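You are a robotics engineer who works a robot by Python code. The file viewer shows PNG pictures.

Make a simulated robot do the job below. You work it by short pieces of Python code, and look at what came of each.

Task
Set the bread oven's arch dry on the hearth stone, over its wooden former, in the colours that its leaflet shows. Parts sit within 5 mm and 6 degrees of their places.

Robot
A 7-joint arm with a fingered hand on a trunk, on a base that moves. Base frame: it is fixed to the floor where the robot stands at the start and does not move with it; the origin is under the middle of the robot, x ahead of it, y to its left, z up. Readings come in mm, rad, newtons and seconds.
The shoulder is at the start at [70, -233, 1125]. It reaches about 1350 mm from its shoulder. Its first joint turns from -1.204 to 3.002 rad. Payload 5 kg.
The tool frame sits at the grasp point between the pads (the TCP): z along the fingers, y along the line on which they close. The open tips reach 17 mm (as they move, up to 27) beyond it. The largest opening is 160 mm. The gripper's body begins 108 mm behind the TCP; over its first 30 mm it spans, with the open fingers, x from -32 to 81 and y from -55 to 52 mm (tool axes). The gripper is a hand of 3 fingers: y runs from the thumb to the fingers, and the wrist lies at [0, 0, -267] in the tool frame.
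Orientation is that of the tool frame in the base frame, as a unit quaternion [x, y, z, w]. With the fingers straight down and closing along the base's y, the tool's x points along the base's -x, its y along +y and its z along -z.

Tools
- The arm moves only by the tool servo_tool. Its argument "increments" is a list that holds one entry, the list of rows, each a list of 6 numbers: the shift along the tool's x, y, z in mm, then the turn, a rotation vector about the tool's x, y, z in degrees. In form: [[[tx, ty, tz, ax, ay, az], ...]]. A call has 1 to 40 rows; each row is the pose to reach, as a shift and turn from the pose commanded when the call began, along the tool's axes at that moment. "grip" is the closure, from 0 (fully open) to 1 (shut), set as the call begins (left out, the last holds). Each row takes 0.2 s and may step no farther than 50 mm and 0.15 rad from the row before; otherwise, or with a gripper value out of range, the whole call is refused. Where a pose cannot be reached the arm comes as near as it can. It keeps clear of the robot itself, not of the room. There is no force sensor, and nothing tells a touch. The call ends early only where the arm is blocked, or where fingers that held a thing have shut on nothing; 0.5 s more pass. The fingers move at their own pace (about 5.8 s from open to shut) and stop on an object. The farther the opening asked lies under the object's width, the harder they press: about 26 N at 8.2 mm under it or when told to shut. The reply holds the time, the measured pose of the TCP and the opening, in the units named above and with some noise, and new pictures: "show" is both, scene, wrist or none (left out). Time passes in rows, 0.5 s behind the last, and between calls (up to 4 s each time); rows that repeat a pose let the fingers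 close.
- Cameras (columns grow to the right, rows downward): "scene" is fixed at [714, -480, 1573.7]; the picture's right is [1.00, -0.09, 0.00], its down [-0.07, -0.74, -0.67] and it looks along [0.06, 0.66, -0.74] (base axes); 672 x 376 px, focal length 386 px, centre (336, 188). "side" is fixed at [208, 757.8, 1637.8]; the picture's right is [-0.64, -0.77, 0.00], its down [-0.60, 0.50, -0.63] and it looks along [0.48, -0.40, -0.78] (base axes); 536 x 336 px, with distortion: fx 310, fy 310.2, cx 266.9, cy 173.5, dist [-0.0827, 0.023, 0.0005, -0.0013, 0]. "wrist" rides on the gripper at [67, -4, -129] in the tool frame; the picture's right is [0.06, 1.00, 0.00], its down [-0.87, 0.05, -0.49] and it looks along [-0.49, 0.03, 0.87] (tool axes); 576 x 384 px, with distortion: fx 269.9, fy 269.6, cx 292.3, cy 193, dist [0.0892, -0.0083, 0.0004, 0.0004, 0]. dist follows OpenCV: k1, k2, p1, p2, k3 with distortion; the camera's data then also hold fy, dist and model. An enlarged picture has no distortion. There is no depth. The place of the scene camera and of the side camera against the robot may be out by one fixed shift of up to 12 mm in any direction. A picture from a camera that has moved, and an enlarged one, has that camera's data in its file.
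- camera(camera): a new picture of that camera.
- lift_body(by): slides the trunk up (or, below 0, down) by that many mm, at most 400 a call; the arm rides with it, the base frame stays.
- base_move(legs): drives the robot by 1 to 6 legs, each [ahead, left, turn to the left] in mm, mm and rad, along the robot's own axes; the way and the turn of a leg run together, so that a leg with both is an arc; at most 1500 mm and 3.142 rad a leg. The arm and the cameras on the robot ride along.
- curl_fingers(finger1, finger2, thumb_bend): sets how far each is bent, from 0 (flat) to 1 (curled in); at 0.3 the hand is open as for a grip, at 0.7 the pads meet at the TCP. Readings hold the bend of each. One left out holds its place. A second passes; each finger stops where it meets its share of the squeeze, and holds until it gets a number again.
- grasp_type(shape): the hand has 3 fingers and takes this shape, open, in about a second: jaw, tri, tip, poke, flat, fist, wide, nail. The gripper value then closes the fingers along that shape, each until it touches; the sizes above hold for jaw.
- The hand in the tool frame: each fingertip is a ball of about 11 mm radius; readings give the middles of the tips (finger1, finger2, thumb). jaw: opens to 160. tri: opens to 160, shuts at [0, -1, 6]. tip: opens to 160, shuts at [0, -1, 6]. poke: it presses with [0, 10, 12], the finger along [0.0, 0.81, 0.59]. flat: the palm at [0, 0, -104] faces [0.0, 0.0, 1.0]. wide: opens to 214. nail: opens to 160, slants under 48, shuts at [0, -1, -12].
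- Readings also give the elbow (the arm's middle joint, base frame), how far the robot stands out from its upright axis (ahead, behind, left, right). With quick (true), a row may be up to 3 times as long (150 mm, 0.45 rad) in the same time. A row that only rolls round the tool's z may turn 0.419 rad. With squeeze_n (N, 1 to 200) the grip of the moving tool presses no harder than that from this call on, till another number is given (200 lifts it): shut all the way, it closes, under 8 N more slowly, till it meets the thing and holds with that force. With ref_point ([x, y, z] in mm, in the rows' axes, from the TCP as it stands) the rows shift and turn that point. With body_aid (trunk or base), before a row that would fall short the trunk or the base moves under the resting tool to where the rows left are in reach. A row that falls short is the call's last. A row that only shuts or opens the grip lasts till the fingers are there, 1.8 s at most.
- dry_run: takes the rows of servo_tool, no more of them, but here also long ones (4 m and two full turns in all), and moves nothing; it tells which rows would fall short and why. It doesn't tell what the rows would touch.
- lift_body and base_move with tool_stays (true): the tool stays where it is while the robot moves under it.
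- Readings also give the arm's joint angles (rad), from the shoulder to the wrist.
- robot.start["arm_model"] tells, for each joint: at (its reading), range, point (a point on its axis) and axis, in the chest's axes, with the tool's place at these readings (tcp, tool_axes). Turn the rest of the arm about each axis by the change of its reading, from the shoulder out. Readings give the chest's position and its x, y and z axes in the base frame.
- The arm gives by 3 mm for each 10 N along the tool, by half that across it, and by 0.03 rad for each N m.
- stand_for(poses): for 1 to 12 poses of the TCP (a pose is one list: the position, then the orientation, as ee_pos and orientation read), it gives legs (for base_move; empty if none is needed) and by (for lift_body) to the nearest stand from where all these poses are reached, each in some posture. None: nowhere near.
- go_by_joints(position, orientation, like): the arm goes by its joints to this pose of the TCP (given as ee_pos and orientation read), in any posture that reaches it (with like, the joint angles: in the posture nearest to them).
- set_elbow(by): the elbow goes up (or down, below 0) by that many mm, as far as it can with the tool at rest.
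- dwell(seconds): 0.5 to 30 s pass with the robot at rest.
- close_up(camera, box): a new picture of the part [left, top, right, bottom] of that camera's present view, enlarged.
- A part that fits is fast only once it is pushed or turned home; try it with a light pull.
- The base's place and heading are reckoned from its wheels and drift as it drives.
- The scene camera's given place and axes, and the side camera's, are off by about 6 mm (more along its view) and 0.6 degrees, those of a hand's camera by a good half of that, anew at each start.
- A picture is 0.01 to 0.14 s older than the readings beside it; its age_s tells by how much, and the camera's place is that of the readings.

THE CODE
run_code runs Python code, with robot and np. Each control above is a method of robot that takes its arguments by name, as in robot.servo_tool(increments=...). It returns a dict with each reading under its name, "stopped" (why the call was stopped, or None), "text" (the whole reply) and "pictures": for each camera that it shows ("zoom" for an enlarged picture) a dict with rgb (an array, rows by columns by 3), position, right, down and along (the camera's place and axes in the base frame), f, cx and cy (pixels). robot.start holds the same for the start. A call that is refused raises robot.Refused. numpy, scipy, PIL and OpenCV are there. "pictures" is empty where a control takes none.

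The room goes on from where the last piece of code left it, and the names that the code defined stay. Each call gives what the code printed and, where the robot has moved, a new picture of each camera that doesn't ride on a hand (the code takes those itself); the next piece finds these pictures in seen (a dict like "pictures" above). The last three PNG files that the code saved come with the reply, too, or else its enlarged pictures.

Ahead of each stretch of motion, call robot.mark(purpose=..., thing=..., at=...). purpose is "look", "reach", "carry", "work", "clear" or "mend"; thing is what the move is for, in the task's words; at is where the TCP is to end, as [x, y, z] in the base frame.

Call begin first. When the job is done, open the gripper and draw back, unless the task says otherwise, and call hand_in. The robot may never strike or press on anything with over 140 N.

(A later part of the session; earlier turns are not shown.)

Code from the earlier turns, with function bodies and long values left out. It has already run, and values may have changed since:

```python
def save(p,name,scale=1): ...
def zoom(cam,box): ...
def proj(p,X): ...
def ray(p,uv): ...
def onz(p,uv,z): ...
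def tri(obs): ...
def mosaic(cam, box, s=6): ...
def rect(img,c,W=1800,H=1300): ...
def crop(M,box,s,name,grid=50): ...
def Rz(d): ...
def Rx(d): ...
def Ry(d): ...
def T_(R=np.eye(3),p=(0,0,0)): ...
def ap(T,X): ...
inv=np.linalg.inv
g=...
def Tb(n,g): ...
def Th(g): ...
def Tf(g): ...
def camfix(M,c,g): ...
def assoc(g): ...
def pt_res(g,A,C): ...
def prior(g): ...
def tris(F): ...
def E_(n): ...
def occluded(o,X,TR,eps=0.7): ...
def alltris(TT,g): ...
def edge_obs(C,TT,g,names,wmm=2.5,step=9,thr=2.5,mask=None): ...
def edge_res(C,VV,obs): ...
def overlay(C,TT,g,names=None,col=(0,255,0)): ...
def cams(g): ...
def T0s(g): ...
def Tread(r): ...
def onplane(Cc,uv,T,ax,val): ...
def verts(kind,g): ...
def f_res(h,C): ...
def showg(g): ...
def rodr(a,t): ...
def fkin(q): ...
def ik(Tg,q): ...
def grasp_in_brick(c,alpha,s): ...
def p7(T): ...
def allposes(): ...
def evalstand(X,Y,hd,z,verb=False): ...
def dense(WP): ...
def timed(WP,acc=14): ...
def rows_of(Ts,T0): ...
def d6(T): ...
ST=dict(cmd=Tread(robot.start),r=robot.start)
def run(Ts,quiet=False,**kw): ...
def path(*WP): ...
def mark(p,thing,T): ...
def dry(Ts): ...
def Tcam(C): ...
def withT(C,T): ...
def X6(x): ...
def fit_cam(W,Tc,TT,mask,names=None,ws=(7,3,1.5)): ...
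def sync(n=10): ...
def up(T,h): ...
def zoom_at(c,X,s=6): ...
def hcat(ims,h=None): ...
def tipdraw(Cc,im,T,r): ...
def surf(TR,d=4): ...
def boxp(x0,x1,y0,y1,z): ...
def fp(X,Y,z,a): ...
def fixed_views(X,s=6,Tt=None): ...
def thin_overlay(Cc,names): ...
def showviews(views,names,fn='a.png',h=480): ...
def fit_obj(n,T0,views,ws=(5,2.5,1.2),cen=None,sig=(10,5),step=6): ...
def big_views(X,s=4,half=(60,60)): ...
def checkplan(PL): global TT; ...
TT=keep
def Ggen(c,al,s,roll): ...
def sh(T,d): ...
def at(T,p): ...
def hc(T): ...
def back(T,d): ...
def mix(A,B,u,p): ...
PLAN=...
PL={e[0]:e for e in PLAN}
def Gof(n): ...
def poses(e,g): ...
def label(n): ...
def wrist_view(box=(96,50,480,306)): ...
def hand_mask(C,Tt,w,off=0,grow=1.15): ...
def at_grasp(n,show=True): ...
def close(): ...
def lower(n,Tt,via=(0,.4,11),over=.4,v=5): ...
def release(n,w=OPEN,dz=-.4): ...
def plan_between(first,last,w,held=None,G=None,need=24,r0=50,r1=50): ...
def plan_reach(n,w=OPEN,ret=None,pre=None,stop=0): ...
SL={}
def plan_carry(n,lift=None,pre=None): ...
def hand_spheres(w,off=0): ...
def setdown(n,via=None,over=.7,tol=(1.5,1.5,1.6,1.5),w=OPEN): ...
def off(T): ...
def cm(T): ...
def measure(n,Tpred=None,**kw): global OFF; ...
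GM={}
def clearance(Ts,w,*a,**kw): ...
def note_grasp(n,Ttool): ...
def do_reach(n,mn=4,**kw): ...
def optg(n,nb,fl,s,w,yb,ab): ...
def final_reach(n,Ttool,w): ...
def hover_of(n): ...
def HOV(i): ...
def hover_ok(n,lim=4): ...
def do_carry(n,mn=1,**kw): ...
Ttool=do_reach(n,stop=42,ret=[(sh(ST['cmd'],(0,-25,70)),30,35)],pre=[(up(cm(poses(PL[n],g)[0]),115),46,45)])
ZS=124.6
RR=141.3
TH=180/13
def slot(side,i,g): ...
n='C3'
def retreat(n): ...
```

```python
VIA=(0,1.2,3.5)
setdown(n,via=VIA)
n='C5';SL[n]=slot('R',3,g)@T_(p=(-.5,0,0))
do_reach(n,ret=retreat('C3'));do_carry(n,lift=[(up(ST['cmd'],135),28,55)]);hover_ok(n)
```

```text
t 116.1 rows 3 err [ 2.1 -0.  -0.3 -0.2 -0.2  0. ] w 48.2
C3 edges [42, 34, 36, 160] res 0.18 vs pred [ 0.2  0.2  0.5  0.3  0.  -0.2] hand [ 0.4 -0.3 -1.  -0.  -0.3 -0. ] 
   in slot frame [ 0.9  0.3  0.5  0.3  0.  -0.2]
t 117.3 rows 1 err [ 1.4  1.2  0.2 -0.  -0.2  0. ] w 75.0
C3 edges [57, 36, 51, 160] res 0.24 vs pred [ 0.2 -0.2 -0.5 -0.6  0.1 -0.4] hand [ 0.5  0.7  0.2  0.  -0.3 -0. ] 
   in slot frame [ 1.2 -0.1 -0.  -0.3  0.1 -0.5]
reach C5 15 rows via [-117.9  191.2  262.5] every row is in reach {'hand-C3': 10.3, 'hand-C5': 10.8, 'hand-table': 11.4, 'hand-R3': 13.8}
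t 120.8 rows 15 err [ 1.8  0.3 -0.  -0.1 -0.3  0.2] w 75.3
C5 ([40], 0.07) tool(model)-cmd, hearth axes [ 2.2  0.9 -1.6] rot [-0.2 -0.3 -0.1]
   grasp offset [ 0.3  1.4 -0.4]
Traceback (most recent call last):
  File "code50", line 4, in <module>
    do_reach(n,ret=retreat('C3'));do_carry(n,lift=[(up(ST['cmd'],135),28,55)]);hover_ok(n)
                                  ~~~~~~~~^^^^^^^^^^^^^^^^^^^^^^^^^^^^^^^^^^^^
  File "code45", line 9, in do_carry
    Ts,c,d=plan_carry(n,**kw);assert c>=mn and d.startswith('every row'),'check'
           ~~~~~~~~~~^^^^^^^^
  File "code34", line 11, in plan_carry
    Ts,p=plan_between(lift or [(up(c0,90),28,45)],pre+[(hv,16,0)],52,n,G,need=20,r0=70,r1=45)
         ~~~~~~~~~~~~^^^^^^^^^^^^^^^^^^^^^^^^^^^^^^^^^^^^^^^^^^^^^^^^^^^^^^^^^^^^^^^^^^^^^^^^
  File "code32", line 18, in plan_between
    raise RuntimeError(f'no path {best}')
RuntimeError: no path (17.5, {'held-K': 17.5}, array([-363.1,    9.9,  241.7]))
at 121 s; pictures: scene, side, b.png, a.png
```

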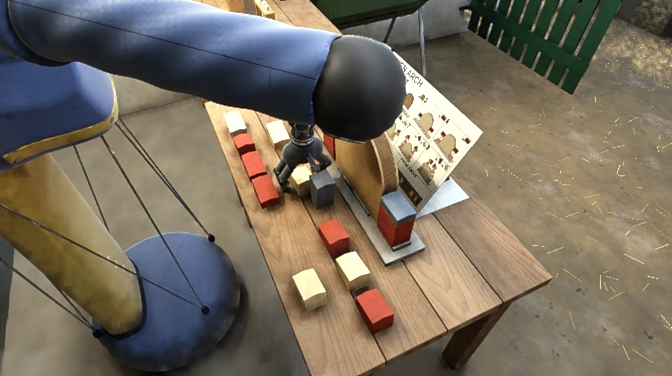

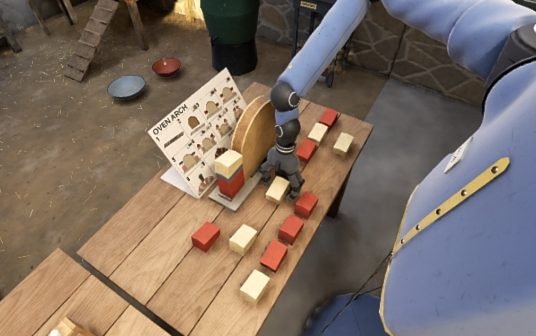

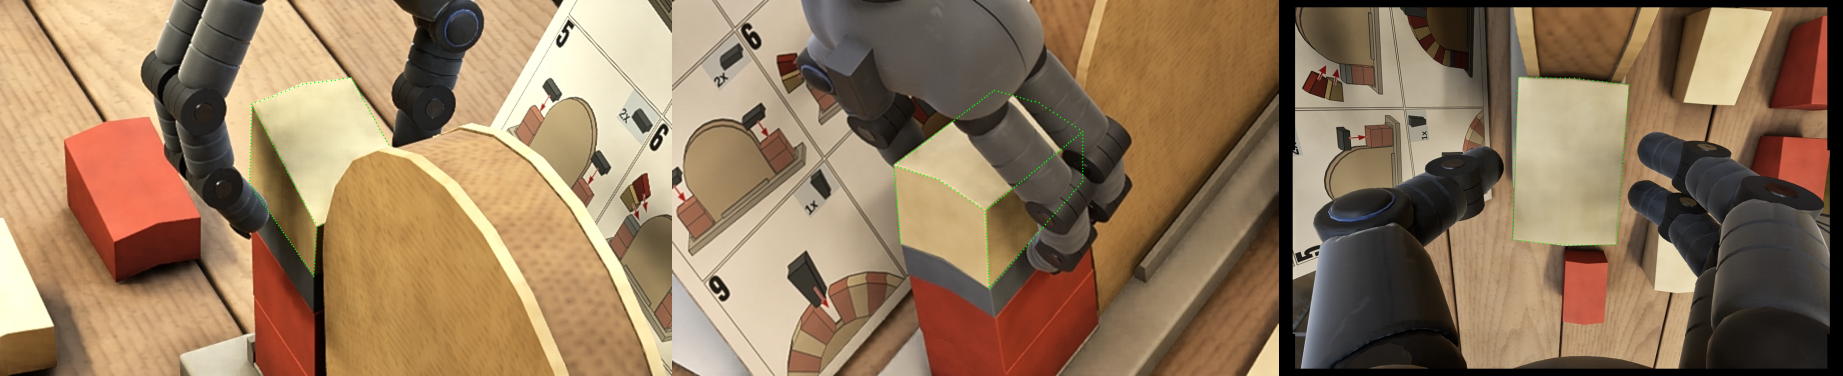

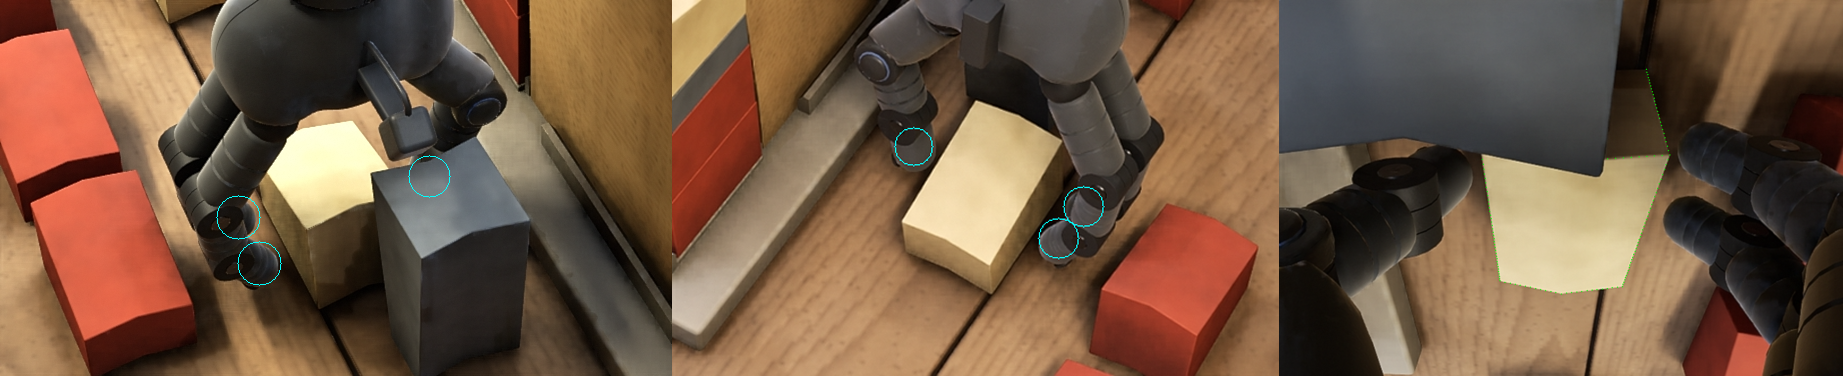

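```python
do_carry(n,lift=[(sh(ST['cmd'],(-8,14,150)),28,55)]);hover_ok(n);setdown(n,via=VIA)
```

```text
carry C5 19 rows via None every row is in reach {'held-I1': 9.1, 'held-F': 10.9, 'hand-table': 11.4}
t 123.1 rows 1 err [-0.7 -0.2  0.  -0.1 -0.3  0.2] w 48.8
   shift on closing [ 0.5 -0.1  0.6  0.1  0.1 -0.1] [[14.7, 34.1, 6.7], [-15.2, 34.1, 5.5], [0.1, -36.6, 3.5]]
t 127.3 rows 19 err [ 0.7 -1.6  1.2 -0.2 -0.2  0.1] w 48.5
C5 edges [30, 44, 45, 162] res 0.18 vs pred [-0.5  0.4  1.5  0.4  0.3 -0.2] hand [ 0.1 -0.8 -0.7 -0.2 -0.1 -0.1] 
   in slot frame [-1.1  8.5 10.5  0.4  0.3 -0.2]
t 128.2 rows 3 err [-0.2 -0.5 -0.3  0.2  0.2  0.2] w 48.5
C5 edges [31, 41, 45, 148] res 0.19 vs pred [ 0.7  0.3  0.2  0.1  0.5 -0.1] hand [ 0.3  0.2 -1.6  0.2  0.2 -0. ] 
   in slot frame [ 0.   0.4  0.2  0.1  0.5 -0.1]
t 129.3 rows 1 err [-0.2 -0.2 -0.7  0.2  0.   0.2] w 75.0
C5 edges [37, 55, 63, 150] res 0.16 vs pred [-0.2 -0.2 -0.1 -0.  -0.2  0.1] hand [-0.2 -0.4 -0.9  0.2  0.2 -0. ] 
   in slot frame [-0.1  0.2  0.1  0.   0.2  0. ]
at 129 s; pictures: scene, side, b.png
```

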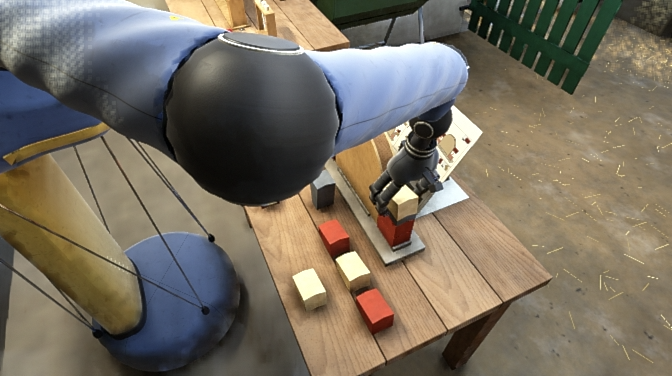

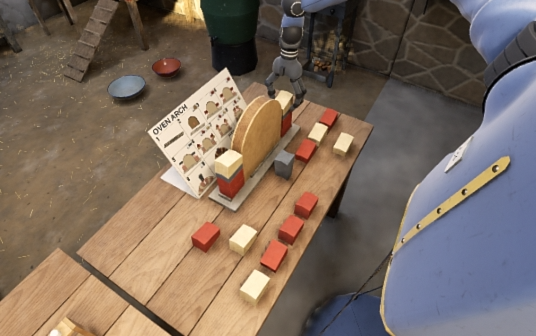

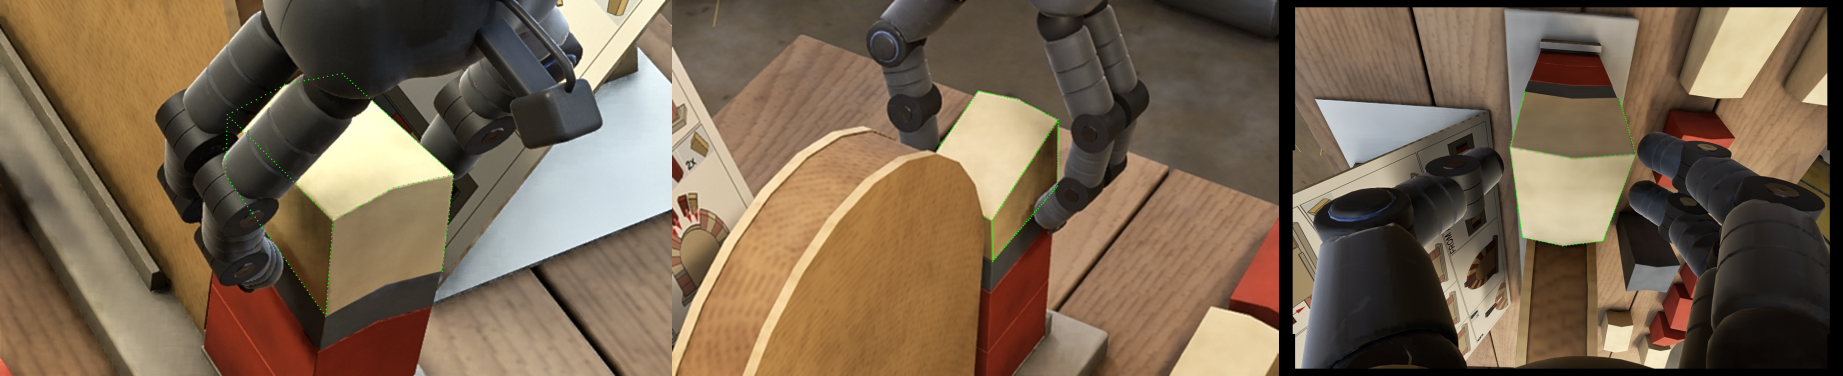

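```python
PL['J2']=('J2','R',4,0,18,(0,4,28.5),0);PL['R1']=('R1','R',6,0,28,(0,4,28.5),0);PL['R6']=('R6','R',8,0,38,(0,7,29),0)
n='J2';SL[n]=slot('R',4,g)@T_(p=(-.4,0,.2))
do_reach(n,ret=retreat('C5'));do_carry(n);hover_ok(n);setdown(n,via=VIA)
```

```text
reach J2 15 rows via [-152.4 -167.1  256. ] every row is in reach {'hand-table': 9.1, 'hand-C5': 10.6, 'hand-J2': 10.8}
t 132.7 rows 15 err [-0.5 -0.   0.4 -0.1 -0.1 -0. ] w 75.5
J2 ([56], 0.22) tool(model)-cmd, hearth axes [ 2.5  0.4 -0.6] rot [-0.3 -0.1 -0.1]
   grasp offset [0.6 0.8 0.7]
carry J2 14 rows via None every row is in reach {'hand-table': 9.2, 'held-C5': 10.0, 'held-F': 10.4}
t 134.5 rows 1 err [-0.3 -0.6  0.7 -0.1 -0.1 -0. ] w 49.2
   shift on closing [ 1.1  0.3  0.4 -0.  -0.2  0. ] [[15.2, 34.0, 6.4], [-14.8, 34.0, 6.3], [-0.7, -36.0, 4.3]]
t 137.7 rows 14 err [ 0.9  0.4  0.3 -0.  -0.   0.1] w 48.8
J2 edges [37, 54, 44, 142] res 0.15 vs pred [ 1.1  0.5  0.6  0.1  0.4 -0. ] hand [ 0.   0.4 -0.4 -0.1 -0.1 -0.2] 
   in slot frame [ 0.5  8.6  9.8  0.1  0.4 -0. ]
t 138.6 rows 3 err [ 0.2 -1.5 -1.3  0.3  0.1 -0. ] w 48.8
J2 edges [35, 39, 44, 140] res 0.14 vs pred [-1.   0.3  0.2 -0.1  0.2 -0. ] hand [ 0.1 -0.6 -1.2  0.3  0.  -0.3] 
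   in slot frame [-1.4  0.3  0.4 -0.1  0.2 -0. ]
t 139.7 rows 1 err [ 0.7 -0.1 -1.4  0.3  0.1 -0. ] w 75.1
J2 edges [44, 53, 63, 151] res 0.17 vs pred [ 0.2 -0.4 -0.1  0.  -0.8  0.1] hand [ 0.2  0.2 -0.8  0.3  0.  -0.3] 
   in slot frame [-0.9 -0.1  0.2 -0.  -0.6  0. ]
at 140 s; pictures: scene, side, a.png, b.png
```

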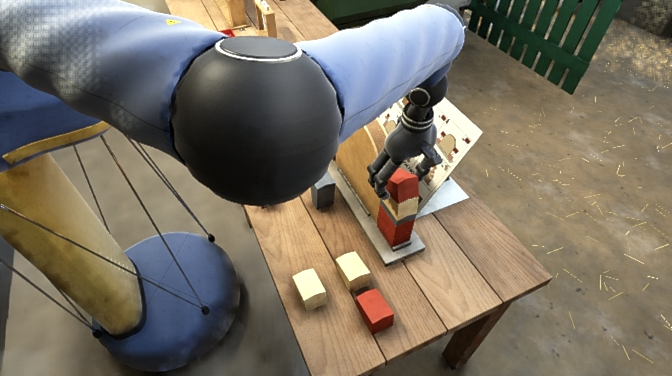

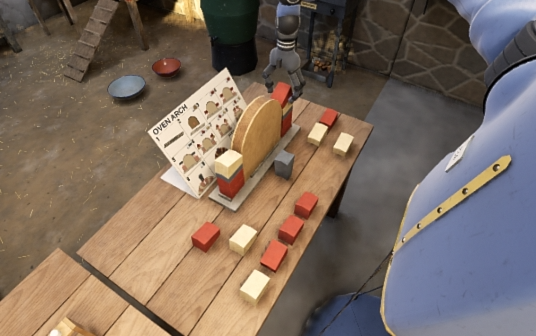

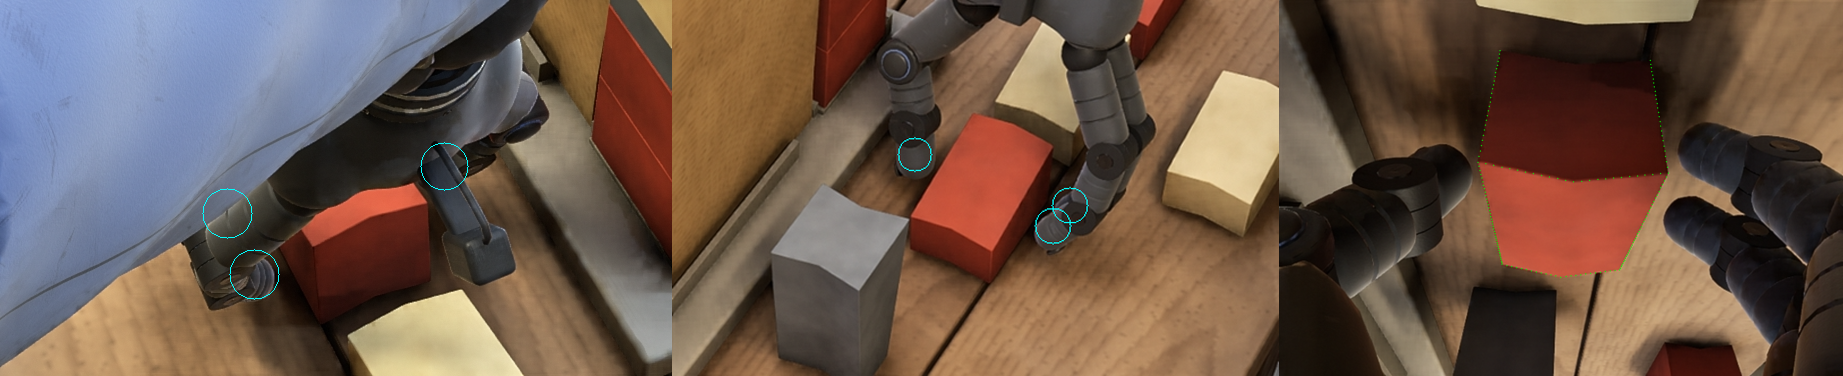

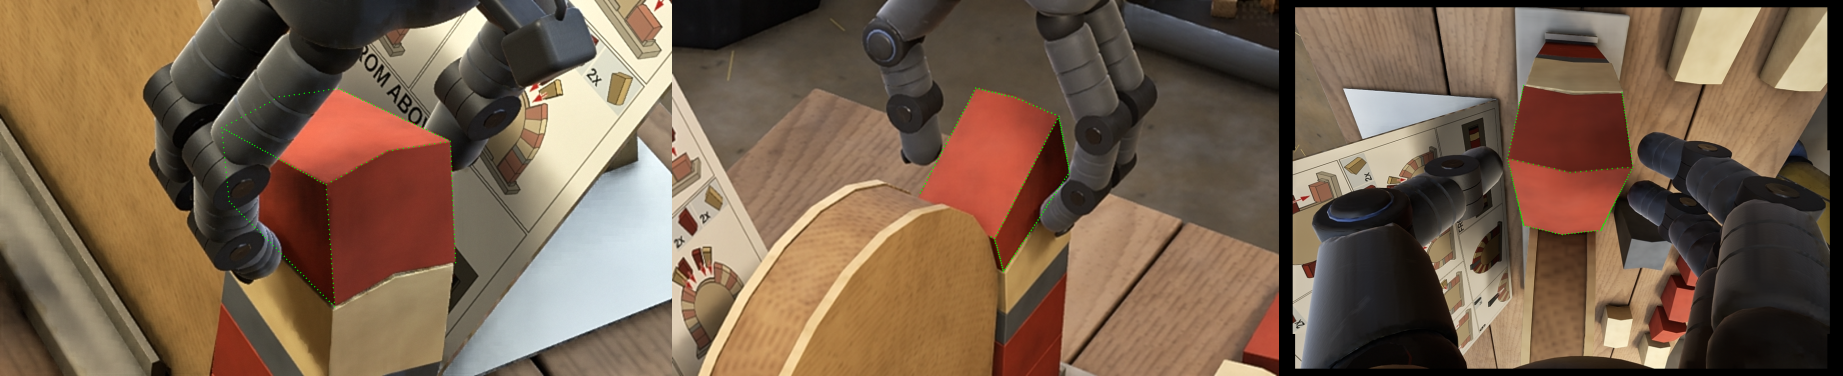

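```python
def below(n):
    return [m for m in PL if PL[m][1]==PL[n][1] and PL[m][2]==PL[n][2]-1][0]
def target(n,dr=0.):
    _,side,i=PL[n][:3];m=below(n);S=slot(side,i,g)
    d=d6(inv(S)@TT[m]@inv(slot(side,i-1,g))@S);x0=.6 if side=='L' else -.6
    SL[n]=S@X6([.6*d[0]+.4*x0,dr,d[2]+.2,.5*d[3],.4*d[4],.4*d[5]]);print('target',n,'from below',d)
n='R5';target(n)
do_reach(n,ret=retreat('J2'));do_carry(n);hover_ok(n);setdown(n,via=VIA)
```

```text
target R5 from below [ 1.2  0.1 -0.  -0.3 -0.  -0.5]
reach R5 23 rows via [-19.7  98.6 370.7] every row is in reach {'hand-table': 9.8, 'hand-J2': 10.6, 'hand-R5': 10.8, 'hand-C4': 12.7}
t 144.7 rows 23 err [-0.1 -0.1 -1.5 -0.1 -0.2  0.4] w 75.7
R5 ([41], 0.18) tool(model)-cmd, hearth axes [ 2.   4.3 -0.8] rot [-0.2  0.3  0. ]
   grasp offset [0.  0.8 0.2]
carry R5 13 rows via [-19.6 294.1 251.3] every row is in reach {'held-C3': 9.5, 'hand-table': 9.8, 'held-F': 10.4}
t 146.4 rows 1 err [ 0.2 -0.6 -1.4 -0.2 -0.3  0.3] w 49.0
   shift on closing [-0.2  0.2  0.2  0.1 -0.4 -0.2] [[15.3, 34.6, 5.5], [-14.8, 33.9, 5.7], [0.8, -36.2, 4.0]]
t 149.7 rows 13 err [ 1.5 -0.1 -0.2  0.   0.3  0.1] w 48.7
R5 edges [52, 38, 37, 80] res 0.17 vs pred [-0.8 -0.3 -0.  -0.1 -0.   0.4] hand [ 0.2  0.1  0.1  0.  -0.  -0.1] 
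   in slot frame [ 0.2  7.7  9.1 -0.2 -0.   0.2]
t 151.1 rows 3 err [ 0.1 -1.8 -1.6  0.1  0.1  0.2] w 48.7
R5 edges [39, 38, 37, 77] res 0.18 vs pred [-0.1 -0.3  0.3  0.5 -0.2 -0.1] hand [ 1.   0.1 -0.8  0.  -0.   0.1] 
   in slot frame [ 0.9 -0.1  0.5  0.3 -0.2 -0.3]
t 152.3 rows 1 err [ 0.6 -1.   1.6  0.1  0.1  0.2] w 75.2
R5 edges [54, 42, 50, 81] res 0.16 vs pred [ 0.  -0.1 -0.3  0.   0.2  0.1] hand [ 0.5  0.2  0.6 -0.  -0.1  0.1] 
   in slot frame [ 0.9 -0.2  0.2  0.3 -0.  -0.2]
at 152 s; pictures: scene, side, a.png, b.png
```

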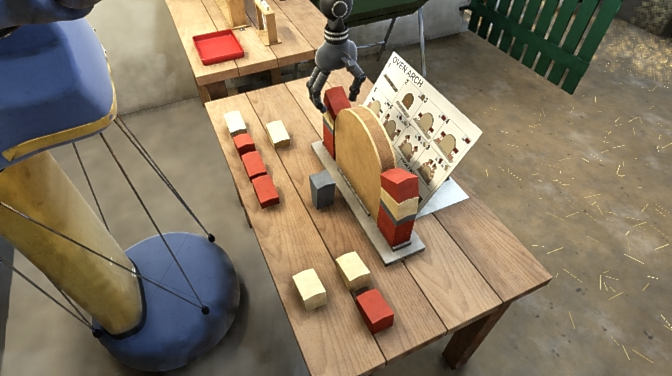

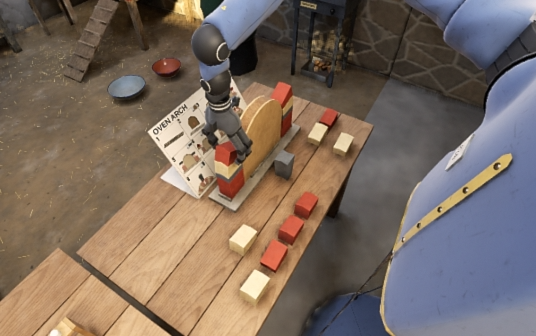

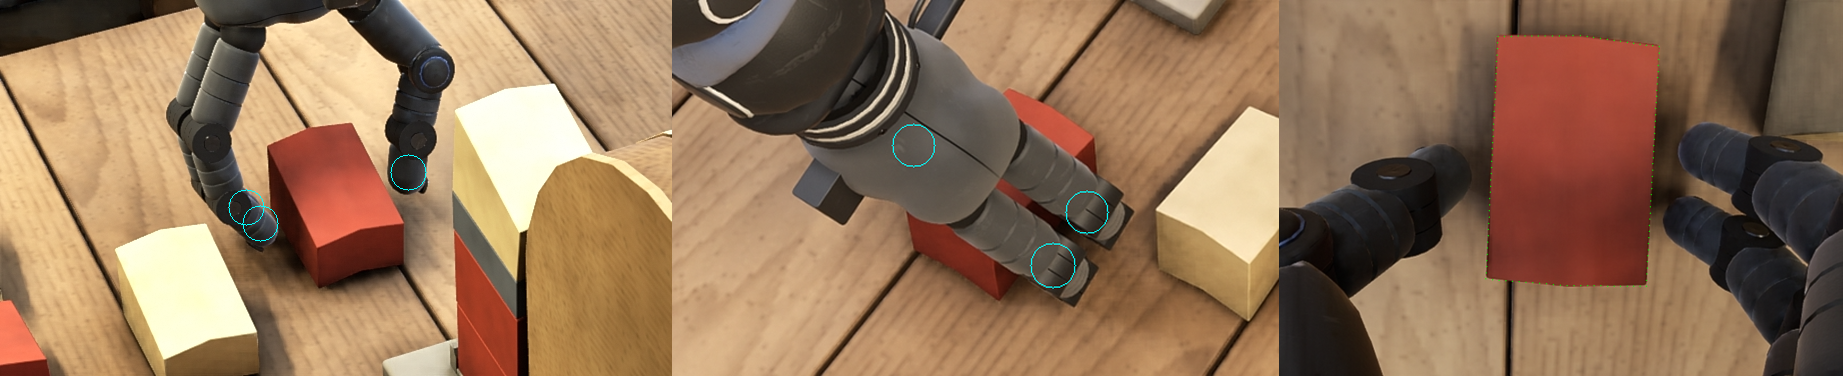

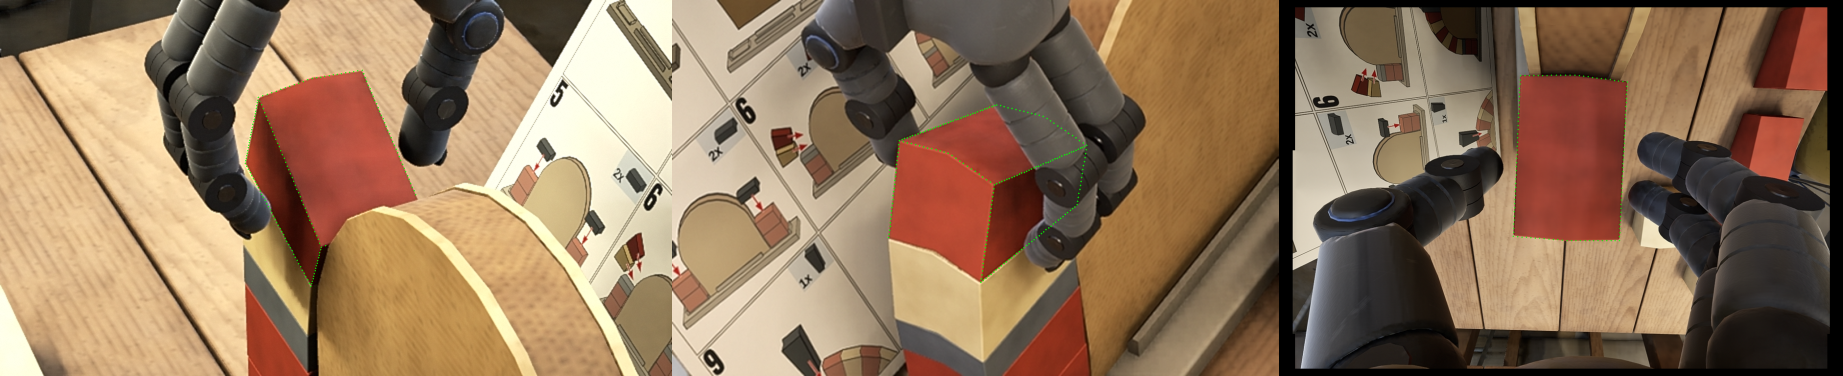

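```python
n='C1';target(n,.4)
do_reach(n,ret=retreat('R5'));do_carry(n);hover_ok(n);setdown(n,via=VIA)
```

```text
target C1 from below [ 0.8 -0.4  0.3  0.3 -0.1 -0.2]
reach C1 18 rows via [-196.8  395.5  218.9] every row is in reach {'hand-table': 8.6, 'hand-R5': 10.0, 'hand-C1': 10.8}
t 156.3 rows 18 err [ 0.1 -2.6  0.1 -0.3  0.   0.2] w 75.7
C1 ([39], 0.15) tool(model)-cmd, hearth axes [ 1.8  4.8 -2.1] rot [-0.1 -0.2 -0. ]
   grasp offset [ 0.8  2.  -1. ]
carry C1 17 rows via [-107.4  236.5  288. ] every row is in reach {'hand-table': 8.3, 'held-R5': 8.5, 'held-F': 11.4}
t 158.0 rows 1 err [-1.1 -2.1  1.2 -0.3  0.   0.2] w 48.7
   shift on closing [-0.1  0.3  0.5  0.3  0.2 -0. ] [[15.6, 34.2, 6.5], [-15.5, 34.5, 5.8], [0.2, -35.6, 4.2]]
t 162.0 rows 17 err [ 1.3 -1.3  0.2 -0.2  0.2  0.3] w 48.4
C1 edges [53, 44, 36, 80] res 0.17 vs pred [-1.8 -1.1  0.6  0.4 -0.2 -0.1] hand [ 1.3  1.  -0.  -0.1 -0.1  0.1] 
   in slot frame [-0.9  7.5 10.2  0.5 -0.3 -0.2]
t 162.9 rows 3 err [ 0.3 -0.6  0.5 -0.1 -0.2  0.4] w 48.4
C1 edges [48, 43, 36, 72] res 0.17 vs pred [-0.   0.7  0.2  0.1 -0.1  0. ] hand [ 0.9  0.9 -1.6  0.1 -0.5  0.2] 
   in slot frame [ 0.8  1.1  0.7  0.3 -0.1 -0.1]
t 164.1 rows 1 err [ 1.8 -0.5  0.1 -0.  -0.2  0.4] w 75.5
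C1 edges [50, 54, 49, 71] res 0.16 vs pred [ 0.3 -1.  -0.1 -0.   0.2  0. ] hand [ 1.2  0.2  0.6  0.1 -0.5  0.2] 
   in slot frame [ 1.   0.1  0.6  0.2  0.  -0.1]
at 164 s; pictures: scene, side, a.png, b.png
```

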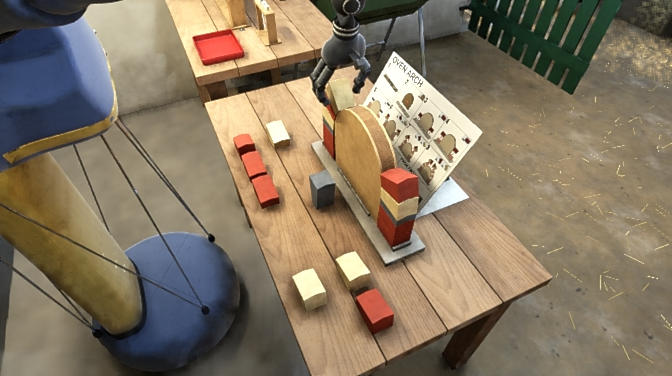

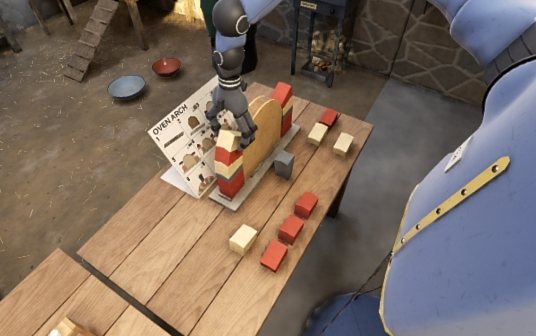

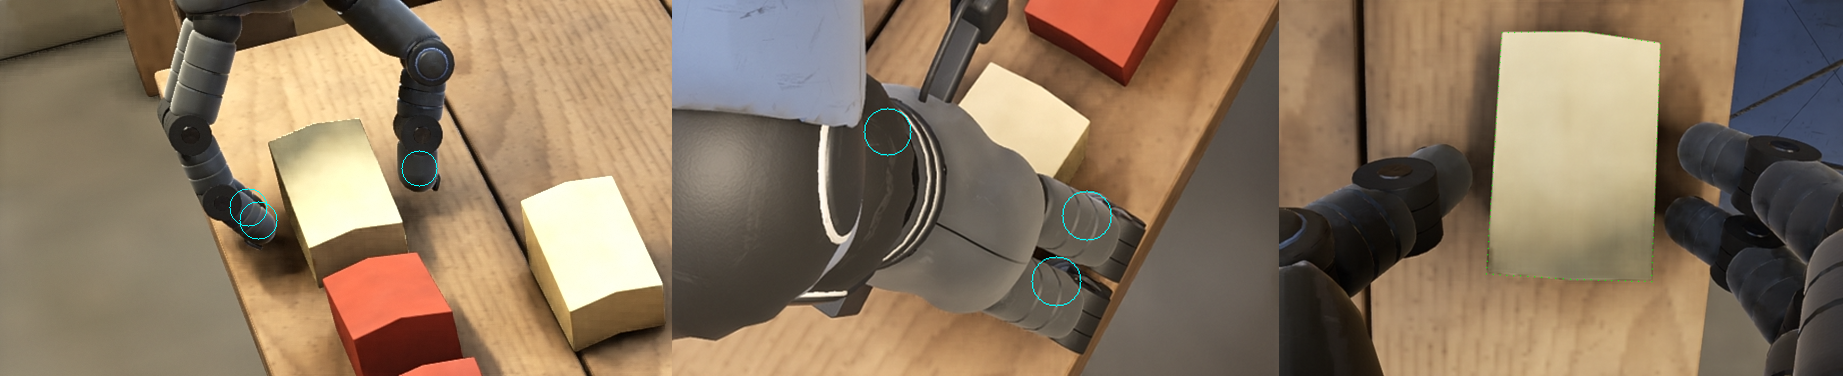

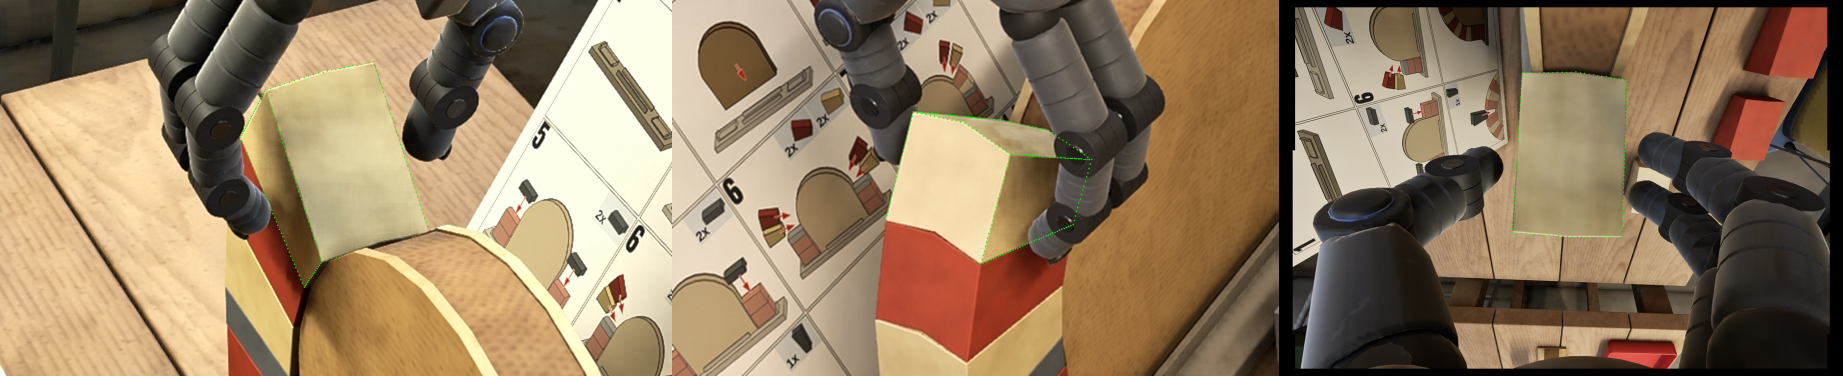

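```python
n='C2';target(n,.4)
do_reach(n,ret=retreat('C1'));do_carry(n);hover_ok(n);setdown(n,via=VIA)
```

```text
target C2 from below [-1.4 -0.   0.3 -0.  -0.6  0.2]
reach C2 21 rows via [-212.4  -51.3  281.3] every row is in reach {'hand-table': 7.7, 'hand-C1': 9.7, 'hand-C2': 10.8, 'hand-C6': 13.6}
t 168.8 rows 21 err [ 1.3  0.2  0.9  0.   0.1 -0.1] w 75.5
C2 ([49], 0.16) tool(model)-cmd, hearth axes [ 2.8 -1.6 -2.4] rot [-0.2 -0.  -0.1]
   grasp offset [ 0.3  2.4 -1.1]
carry C2 15 rows via [-147.8 -188.5  252.7] every row is in reach {'hand-table': 7.4, 'held-J2': 8.2, 'held-F': 12.0}
t 171.2 rows 1 err [ 0.6 -0.6 -0.2  0.   0.2 -0.1] w 49.0
   shift on closing [ 0.8  0.6  0.4  0.3  0.1 -0.1] [[15.0, 34.4, 5.8], [-14.8, 33.2, 6.7], [0.7, -36.1, 4.1]]
t 174.6 rows 15 err [ 1.2 -0.4 -0.3  0.1 -0.1  0.1] w 49.0
C2 edges [44, 58, 43, 114] res 0.13 vs pred [ 1.   0.2  1.2 -0.1  0.3 -0.3] hand [-0.5  0.4 -0.7  0.2 -0.1 -0. ] 
   in slot frame [-0.2  8.5 10.6 -0.1  0.1 -0.2]
t 175.4 rows 3 err [ 0.1 -0.7 -1.9 -0.2  0.   0.1] w 49.0
C2 edges [44, 50, 43, 109] res 0.15 vs pred [-0.1 -0.4 -0.1 -0.2 -0.3  0. ] hand [-1.1  0.2 -0.8 -0.1 -0.   0.1] 
   in slot frame [-1.1 -0.1  0.3 -0.2 -0.5  0.1]
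t 176.6 rows 1 err [ 0.9 -0.8 -0.2 -0.2  0.   0.1] w 75.2
C2 edges [54, 56, 62, 120] res 0.16 vs pred [-0.   0.  -0.   0.   0.1  0. ] hand [-0.5  0.2 -0.5 -0.1 -0.   0.1] 
   in slot frame [-1.1 -0.1  0.3 -0.2 -0.4  0.1]
at 177 s; pictures: scene, side, a.png, b.png
```

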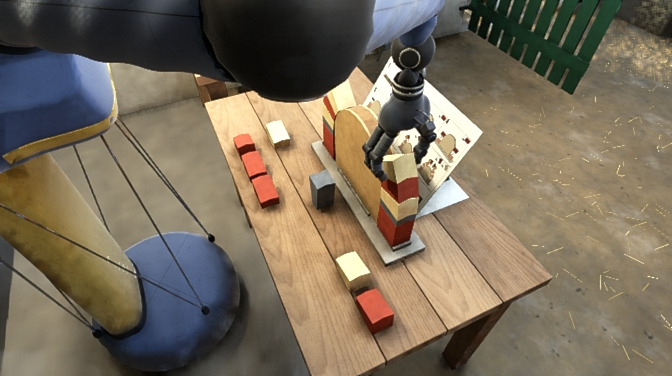

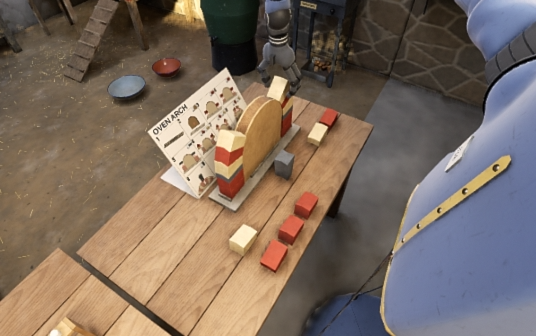

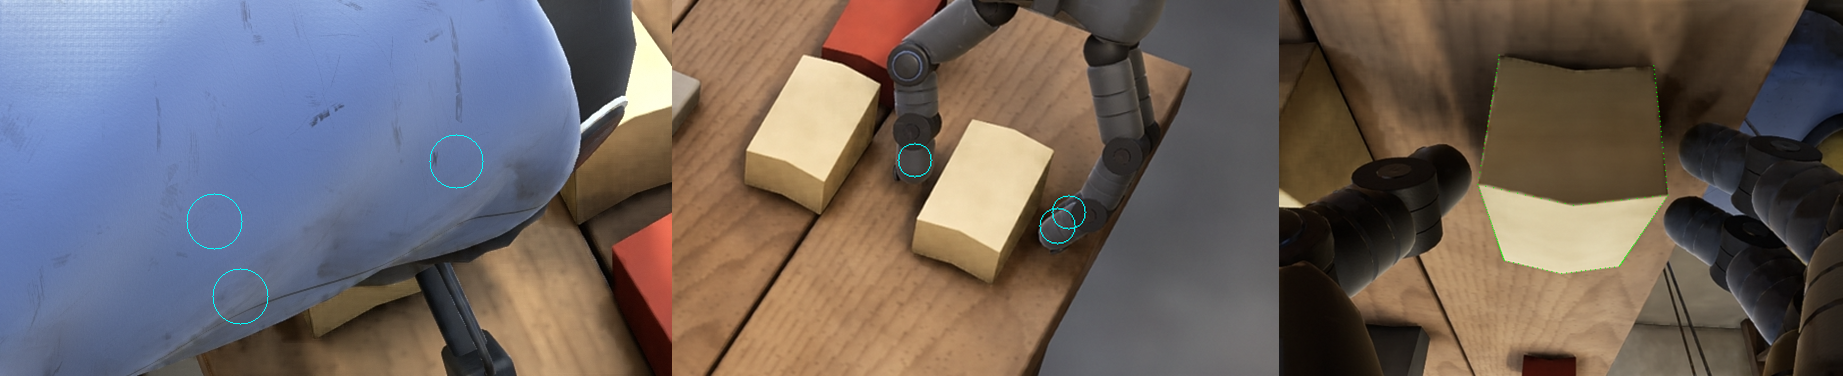

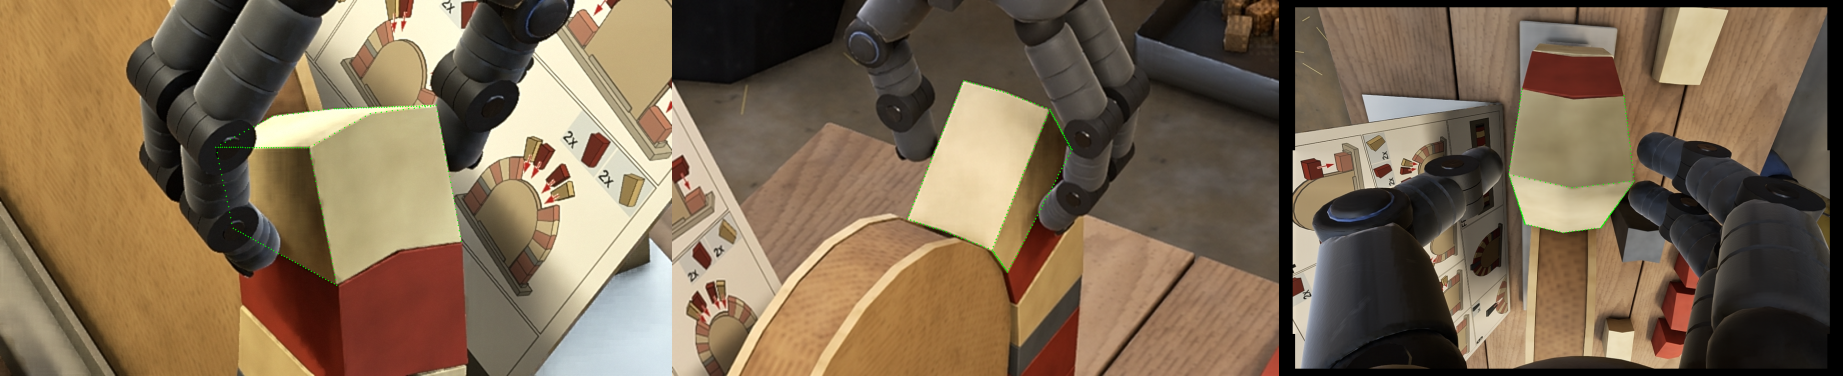

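```python
def hover_of(n):
    _,side,i=PL[n][:3];S=SL[n];G=GM.get(n,Gof(n))
    h,p=HOV(i),{6:(0,52,45),7:(0,66,40),8:(0,100,26)}[i]
    return cm(S@T_(p=h)@G),cm(S@T_(p=p)@G),cm(S@G)
def retreat(n):
    _,side,i=PL[n][:3];return [(up(ST['cmd'],85 if i<7 else 92),30,28)]
n='R2';target(n,.4)
do_reach(n,ret=retreat('C2'));do_carry(n);hover_ok(n);setdown(n,via=VIA)
```

```text
target R2 from below [ 1.1  0.1  0.6  0.2  0.  -0.1]
reach R2 21 rows via [-212.2   43.7  285.7] every row is in reach {'hand-table': 7.3, 'hand-C2': 10.1, 'hand-R2': 10.9, 'hand-J2': 15.9}
t 181.8 rows 21 err [ 0.6 -1.1  0.8 -0.2 -0.1 -0. ] w 75.7
R2 ([40], 0.19) tool(model)-cmd, hearth axes [ 1.9  3.3 -1.7] rot [-0.1  0.1 -0.1]
   grasp offset [ 0.1  1.  -0.1]
carry R2 16 rows via [-132.5  174.4  294.7] every row is in reach {'hand-table': 7.3, 'held-C1': 9.3, 'held-F': 10.7}
t 183.5 rows 1 err [ 0.6 -1.5  1.  -0.2 -0.1 -0. ] w 49.0
   shift on closing [-0.6  0.2  0.3  0.2 -0.2  0.1] [[14.9, 33.5, 6.1], [-14.9, 33.7, 5.6], [0.3, -35.9, 3.6]]
t 187.3 rows 16 err [ 2.  -0.9  0.1 -0.1  0.1  0.2] w 48.4
R2 edges [51, 39, 35, 37] res 0.20 vs pred [-0.9 -1.8 -0.1  0.2 -0.1  0.1] hand [ 1.4  0.1  0.9 -0.1 -0.1  0. ] 
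   in slot frame [ 0.   6.6  9.7  0.3 -0.1  0.1]
t 188.0 rows 2 err [ 1.1 -0.5 -0.5 -0.  -0.2  0.1] w 48.4
R2 edges [50, 37, 35, 36] res 0.20 vs pred [ 0.3  0.3 -0.4  0.2  0.2  0.1] hand [ 1.3 -0.2  0.6 -0.1 -0.3 -0.1] 
   in slot frame [1.1 0.8 0.4 0.3 0.2 0.1]
t 189.2 rows 1 err [ 0.8 -0.6 -0.5  0.1 -0.1  0.1] w 75.5
R2 edges [57, 40, 49, 45] res 0.14 vs pred [-0.3 -0.8 -0.   0.   0.  -0.1] hand [ 0.9 -0.3  0.8 -0.  -0.3 -0.1] 
   in slot frame [ 0.8 -0.1  0.3  0.3  0.3 -0. ]
at 189 s; pictures: scene, side, a.png, b.png
```

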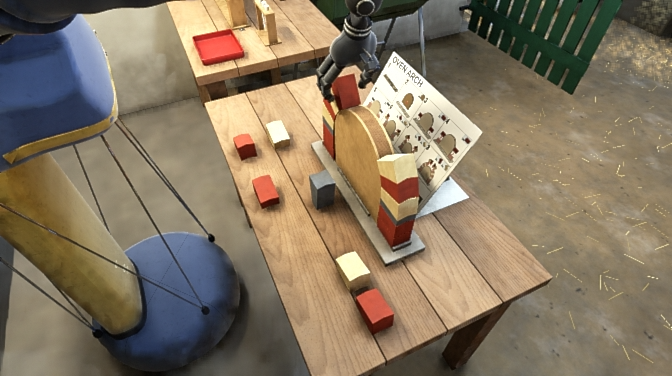

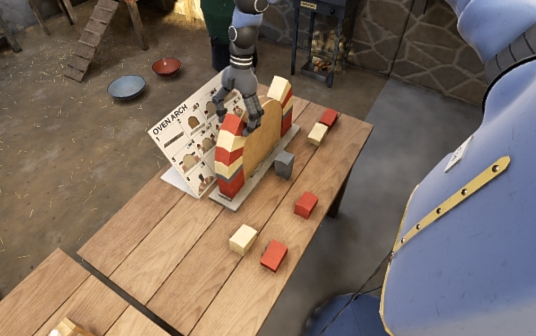

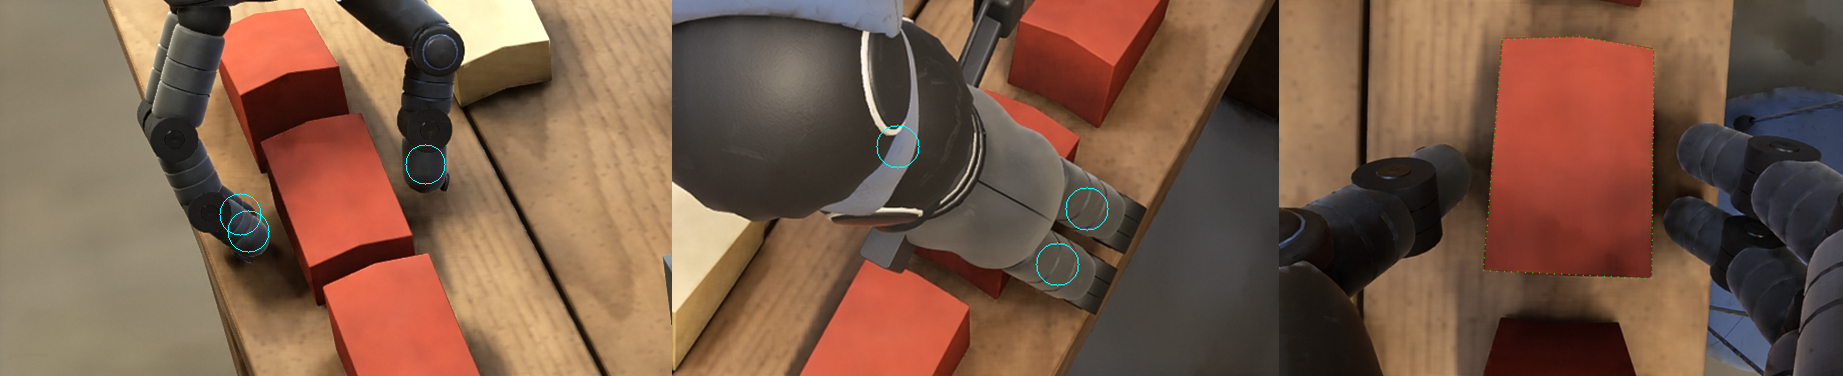

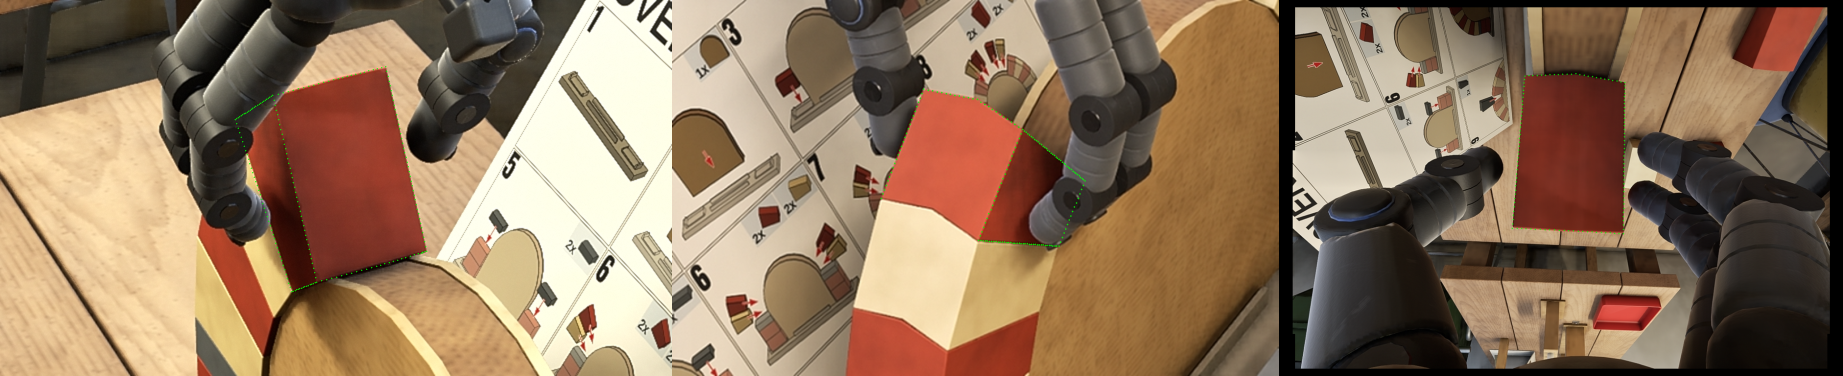

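```python
n='R1';target(n,.4)
do_reach(n,ret=retreat('R2'));do_carry(n);hover_ok(n);setdown(n,via=VIA);print(ST['r']['joint angles'],ST['r']['elbow'])
```

```text
target R1 from below [-1.4  0.1  0.3 -0.2 -0.4  0.2]
reach R1 18 rows via [-131.9  206.5  303.2] every row is in reach {'hand-table': 6.9, 'hand-R2': 9.9, 'hand-R1': 10.8}
t 193.2 rows 18 err [ 0.1 -0.9 -1.  -0.2  0.1 -0.1] w 75.3
R1 ([49], 0.1) tool(model)-cmd, hearth axes [ 1.9  0.1 -1.6] rot [-0.3  0.  -0.3]
   grasp offset [-0.3  2.9 -0.1]
carry R1 22 rows via None every row is in reach {'hand-table': 6.9, 'held-C2': 9.2, 'held-F': 12.6}
t 194.9 rows 1 err [-0.2 -1.3  0.7 -0.1 -0.  -0.1] w 49.5
   shift on closing [-0.1  1.   0.7  0.   0.   0. ] [[14.6, 34.3, 5.8], [-15.3, 33.7, 5.9], [0.8, -37.1, 4.4]]
t 199.8 rows 22 err [ 1.3 -1.   2.1  0.1 -0.   0.1] w 49.2
R1 edges [32, 54, 41, 127] res 0.15 vs pred [-0.1  0.2  1.  -0.1  0.4 -0.4] hand [-0.9 -0.5 -0.1  0.1 -0.   0. ] 
   in slot frame [-1.3  8.6 10.5 -0.2  0.3 -0.3]
t 200.9 rows 3 err [ 0.6 -1.6  0.3 -0.1  0.1  0. ] w 49.2
R1 edges [31, 44, 41, 127] res 0.15 vs pred [ 0.1 -0.1 -0.  -0.1  0.  -0.1] hand [-1.2 -0.3 -0.5  0.1  0.   0. ] 
   in slot frame [-0.9  0.2  0.5 -0.2 -0.1  0. ]
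t 202.1 rows 1 err [ 1.3 -0.   1.  -0.1  0.1  0. ] w 75.2
R1 edges [41, 52, 62, 140] res 0.20 vs pred [-0.1 -0.  -0.2 -0.  -0.1  0. ] hand [-0.5 -0.5  0.   0.1  0.  -0. ] 
   in slot frame [-0.9  0.2  0.3 -0.2 -0.2  0. ]
[2.087, 0.848, -2.36, 1.951, -1.311, 0.058, -0.541] [725.6, -119.6, 1532.0]
at 202 s; pictures: scene, side, a.png, b.png
```

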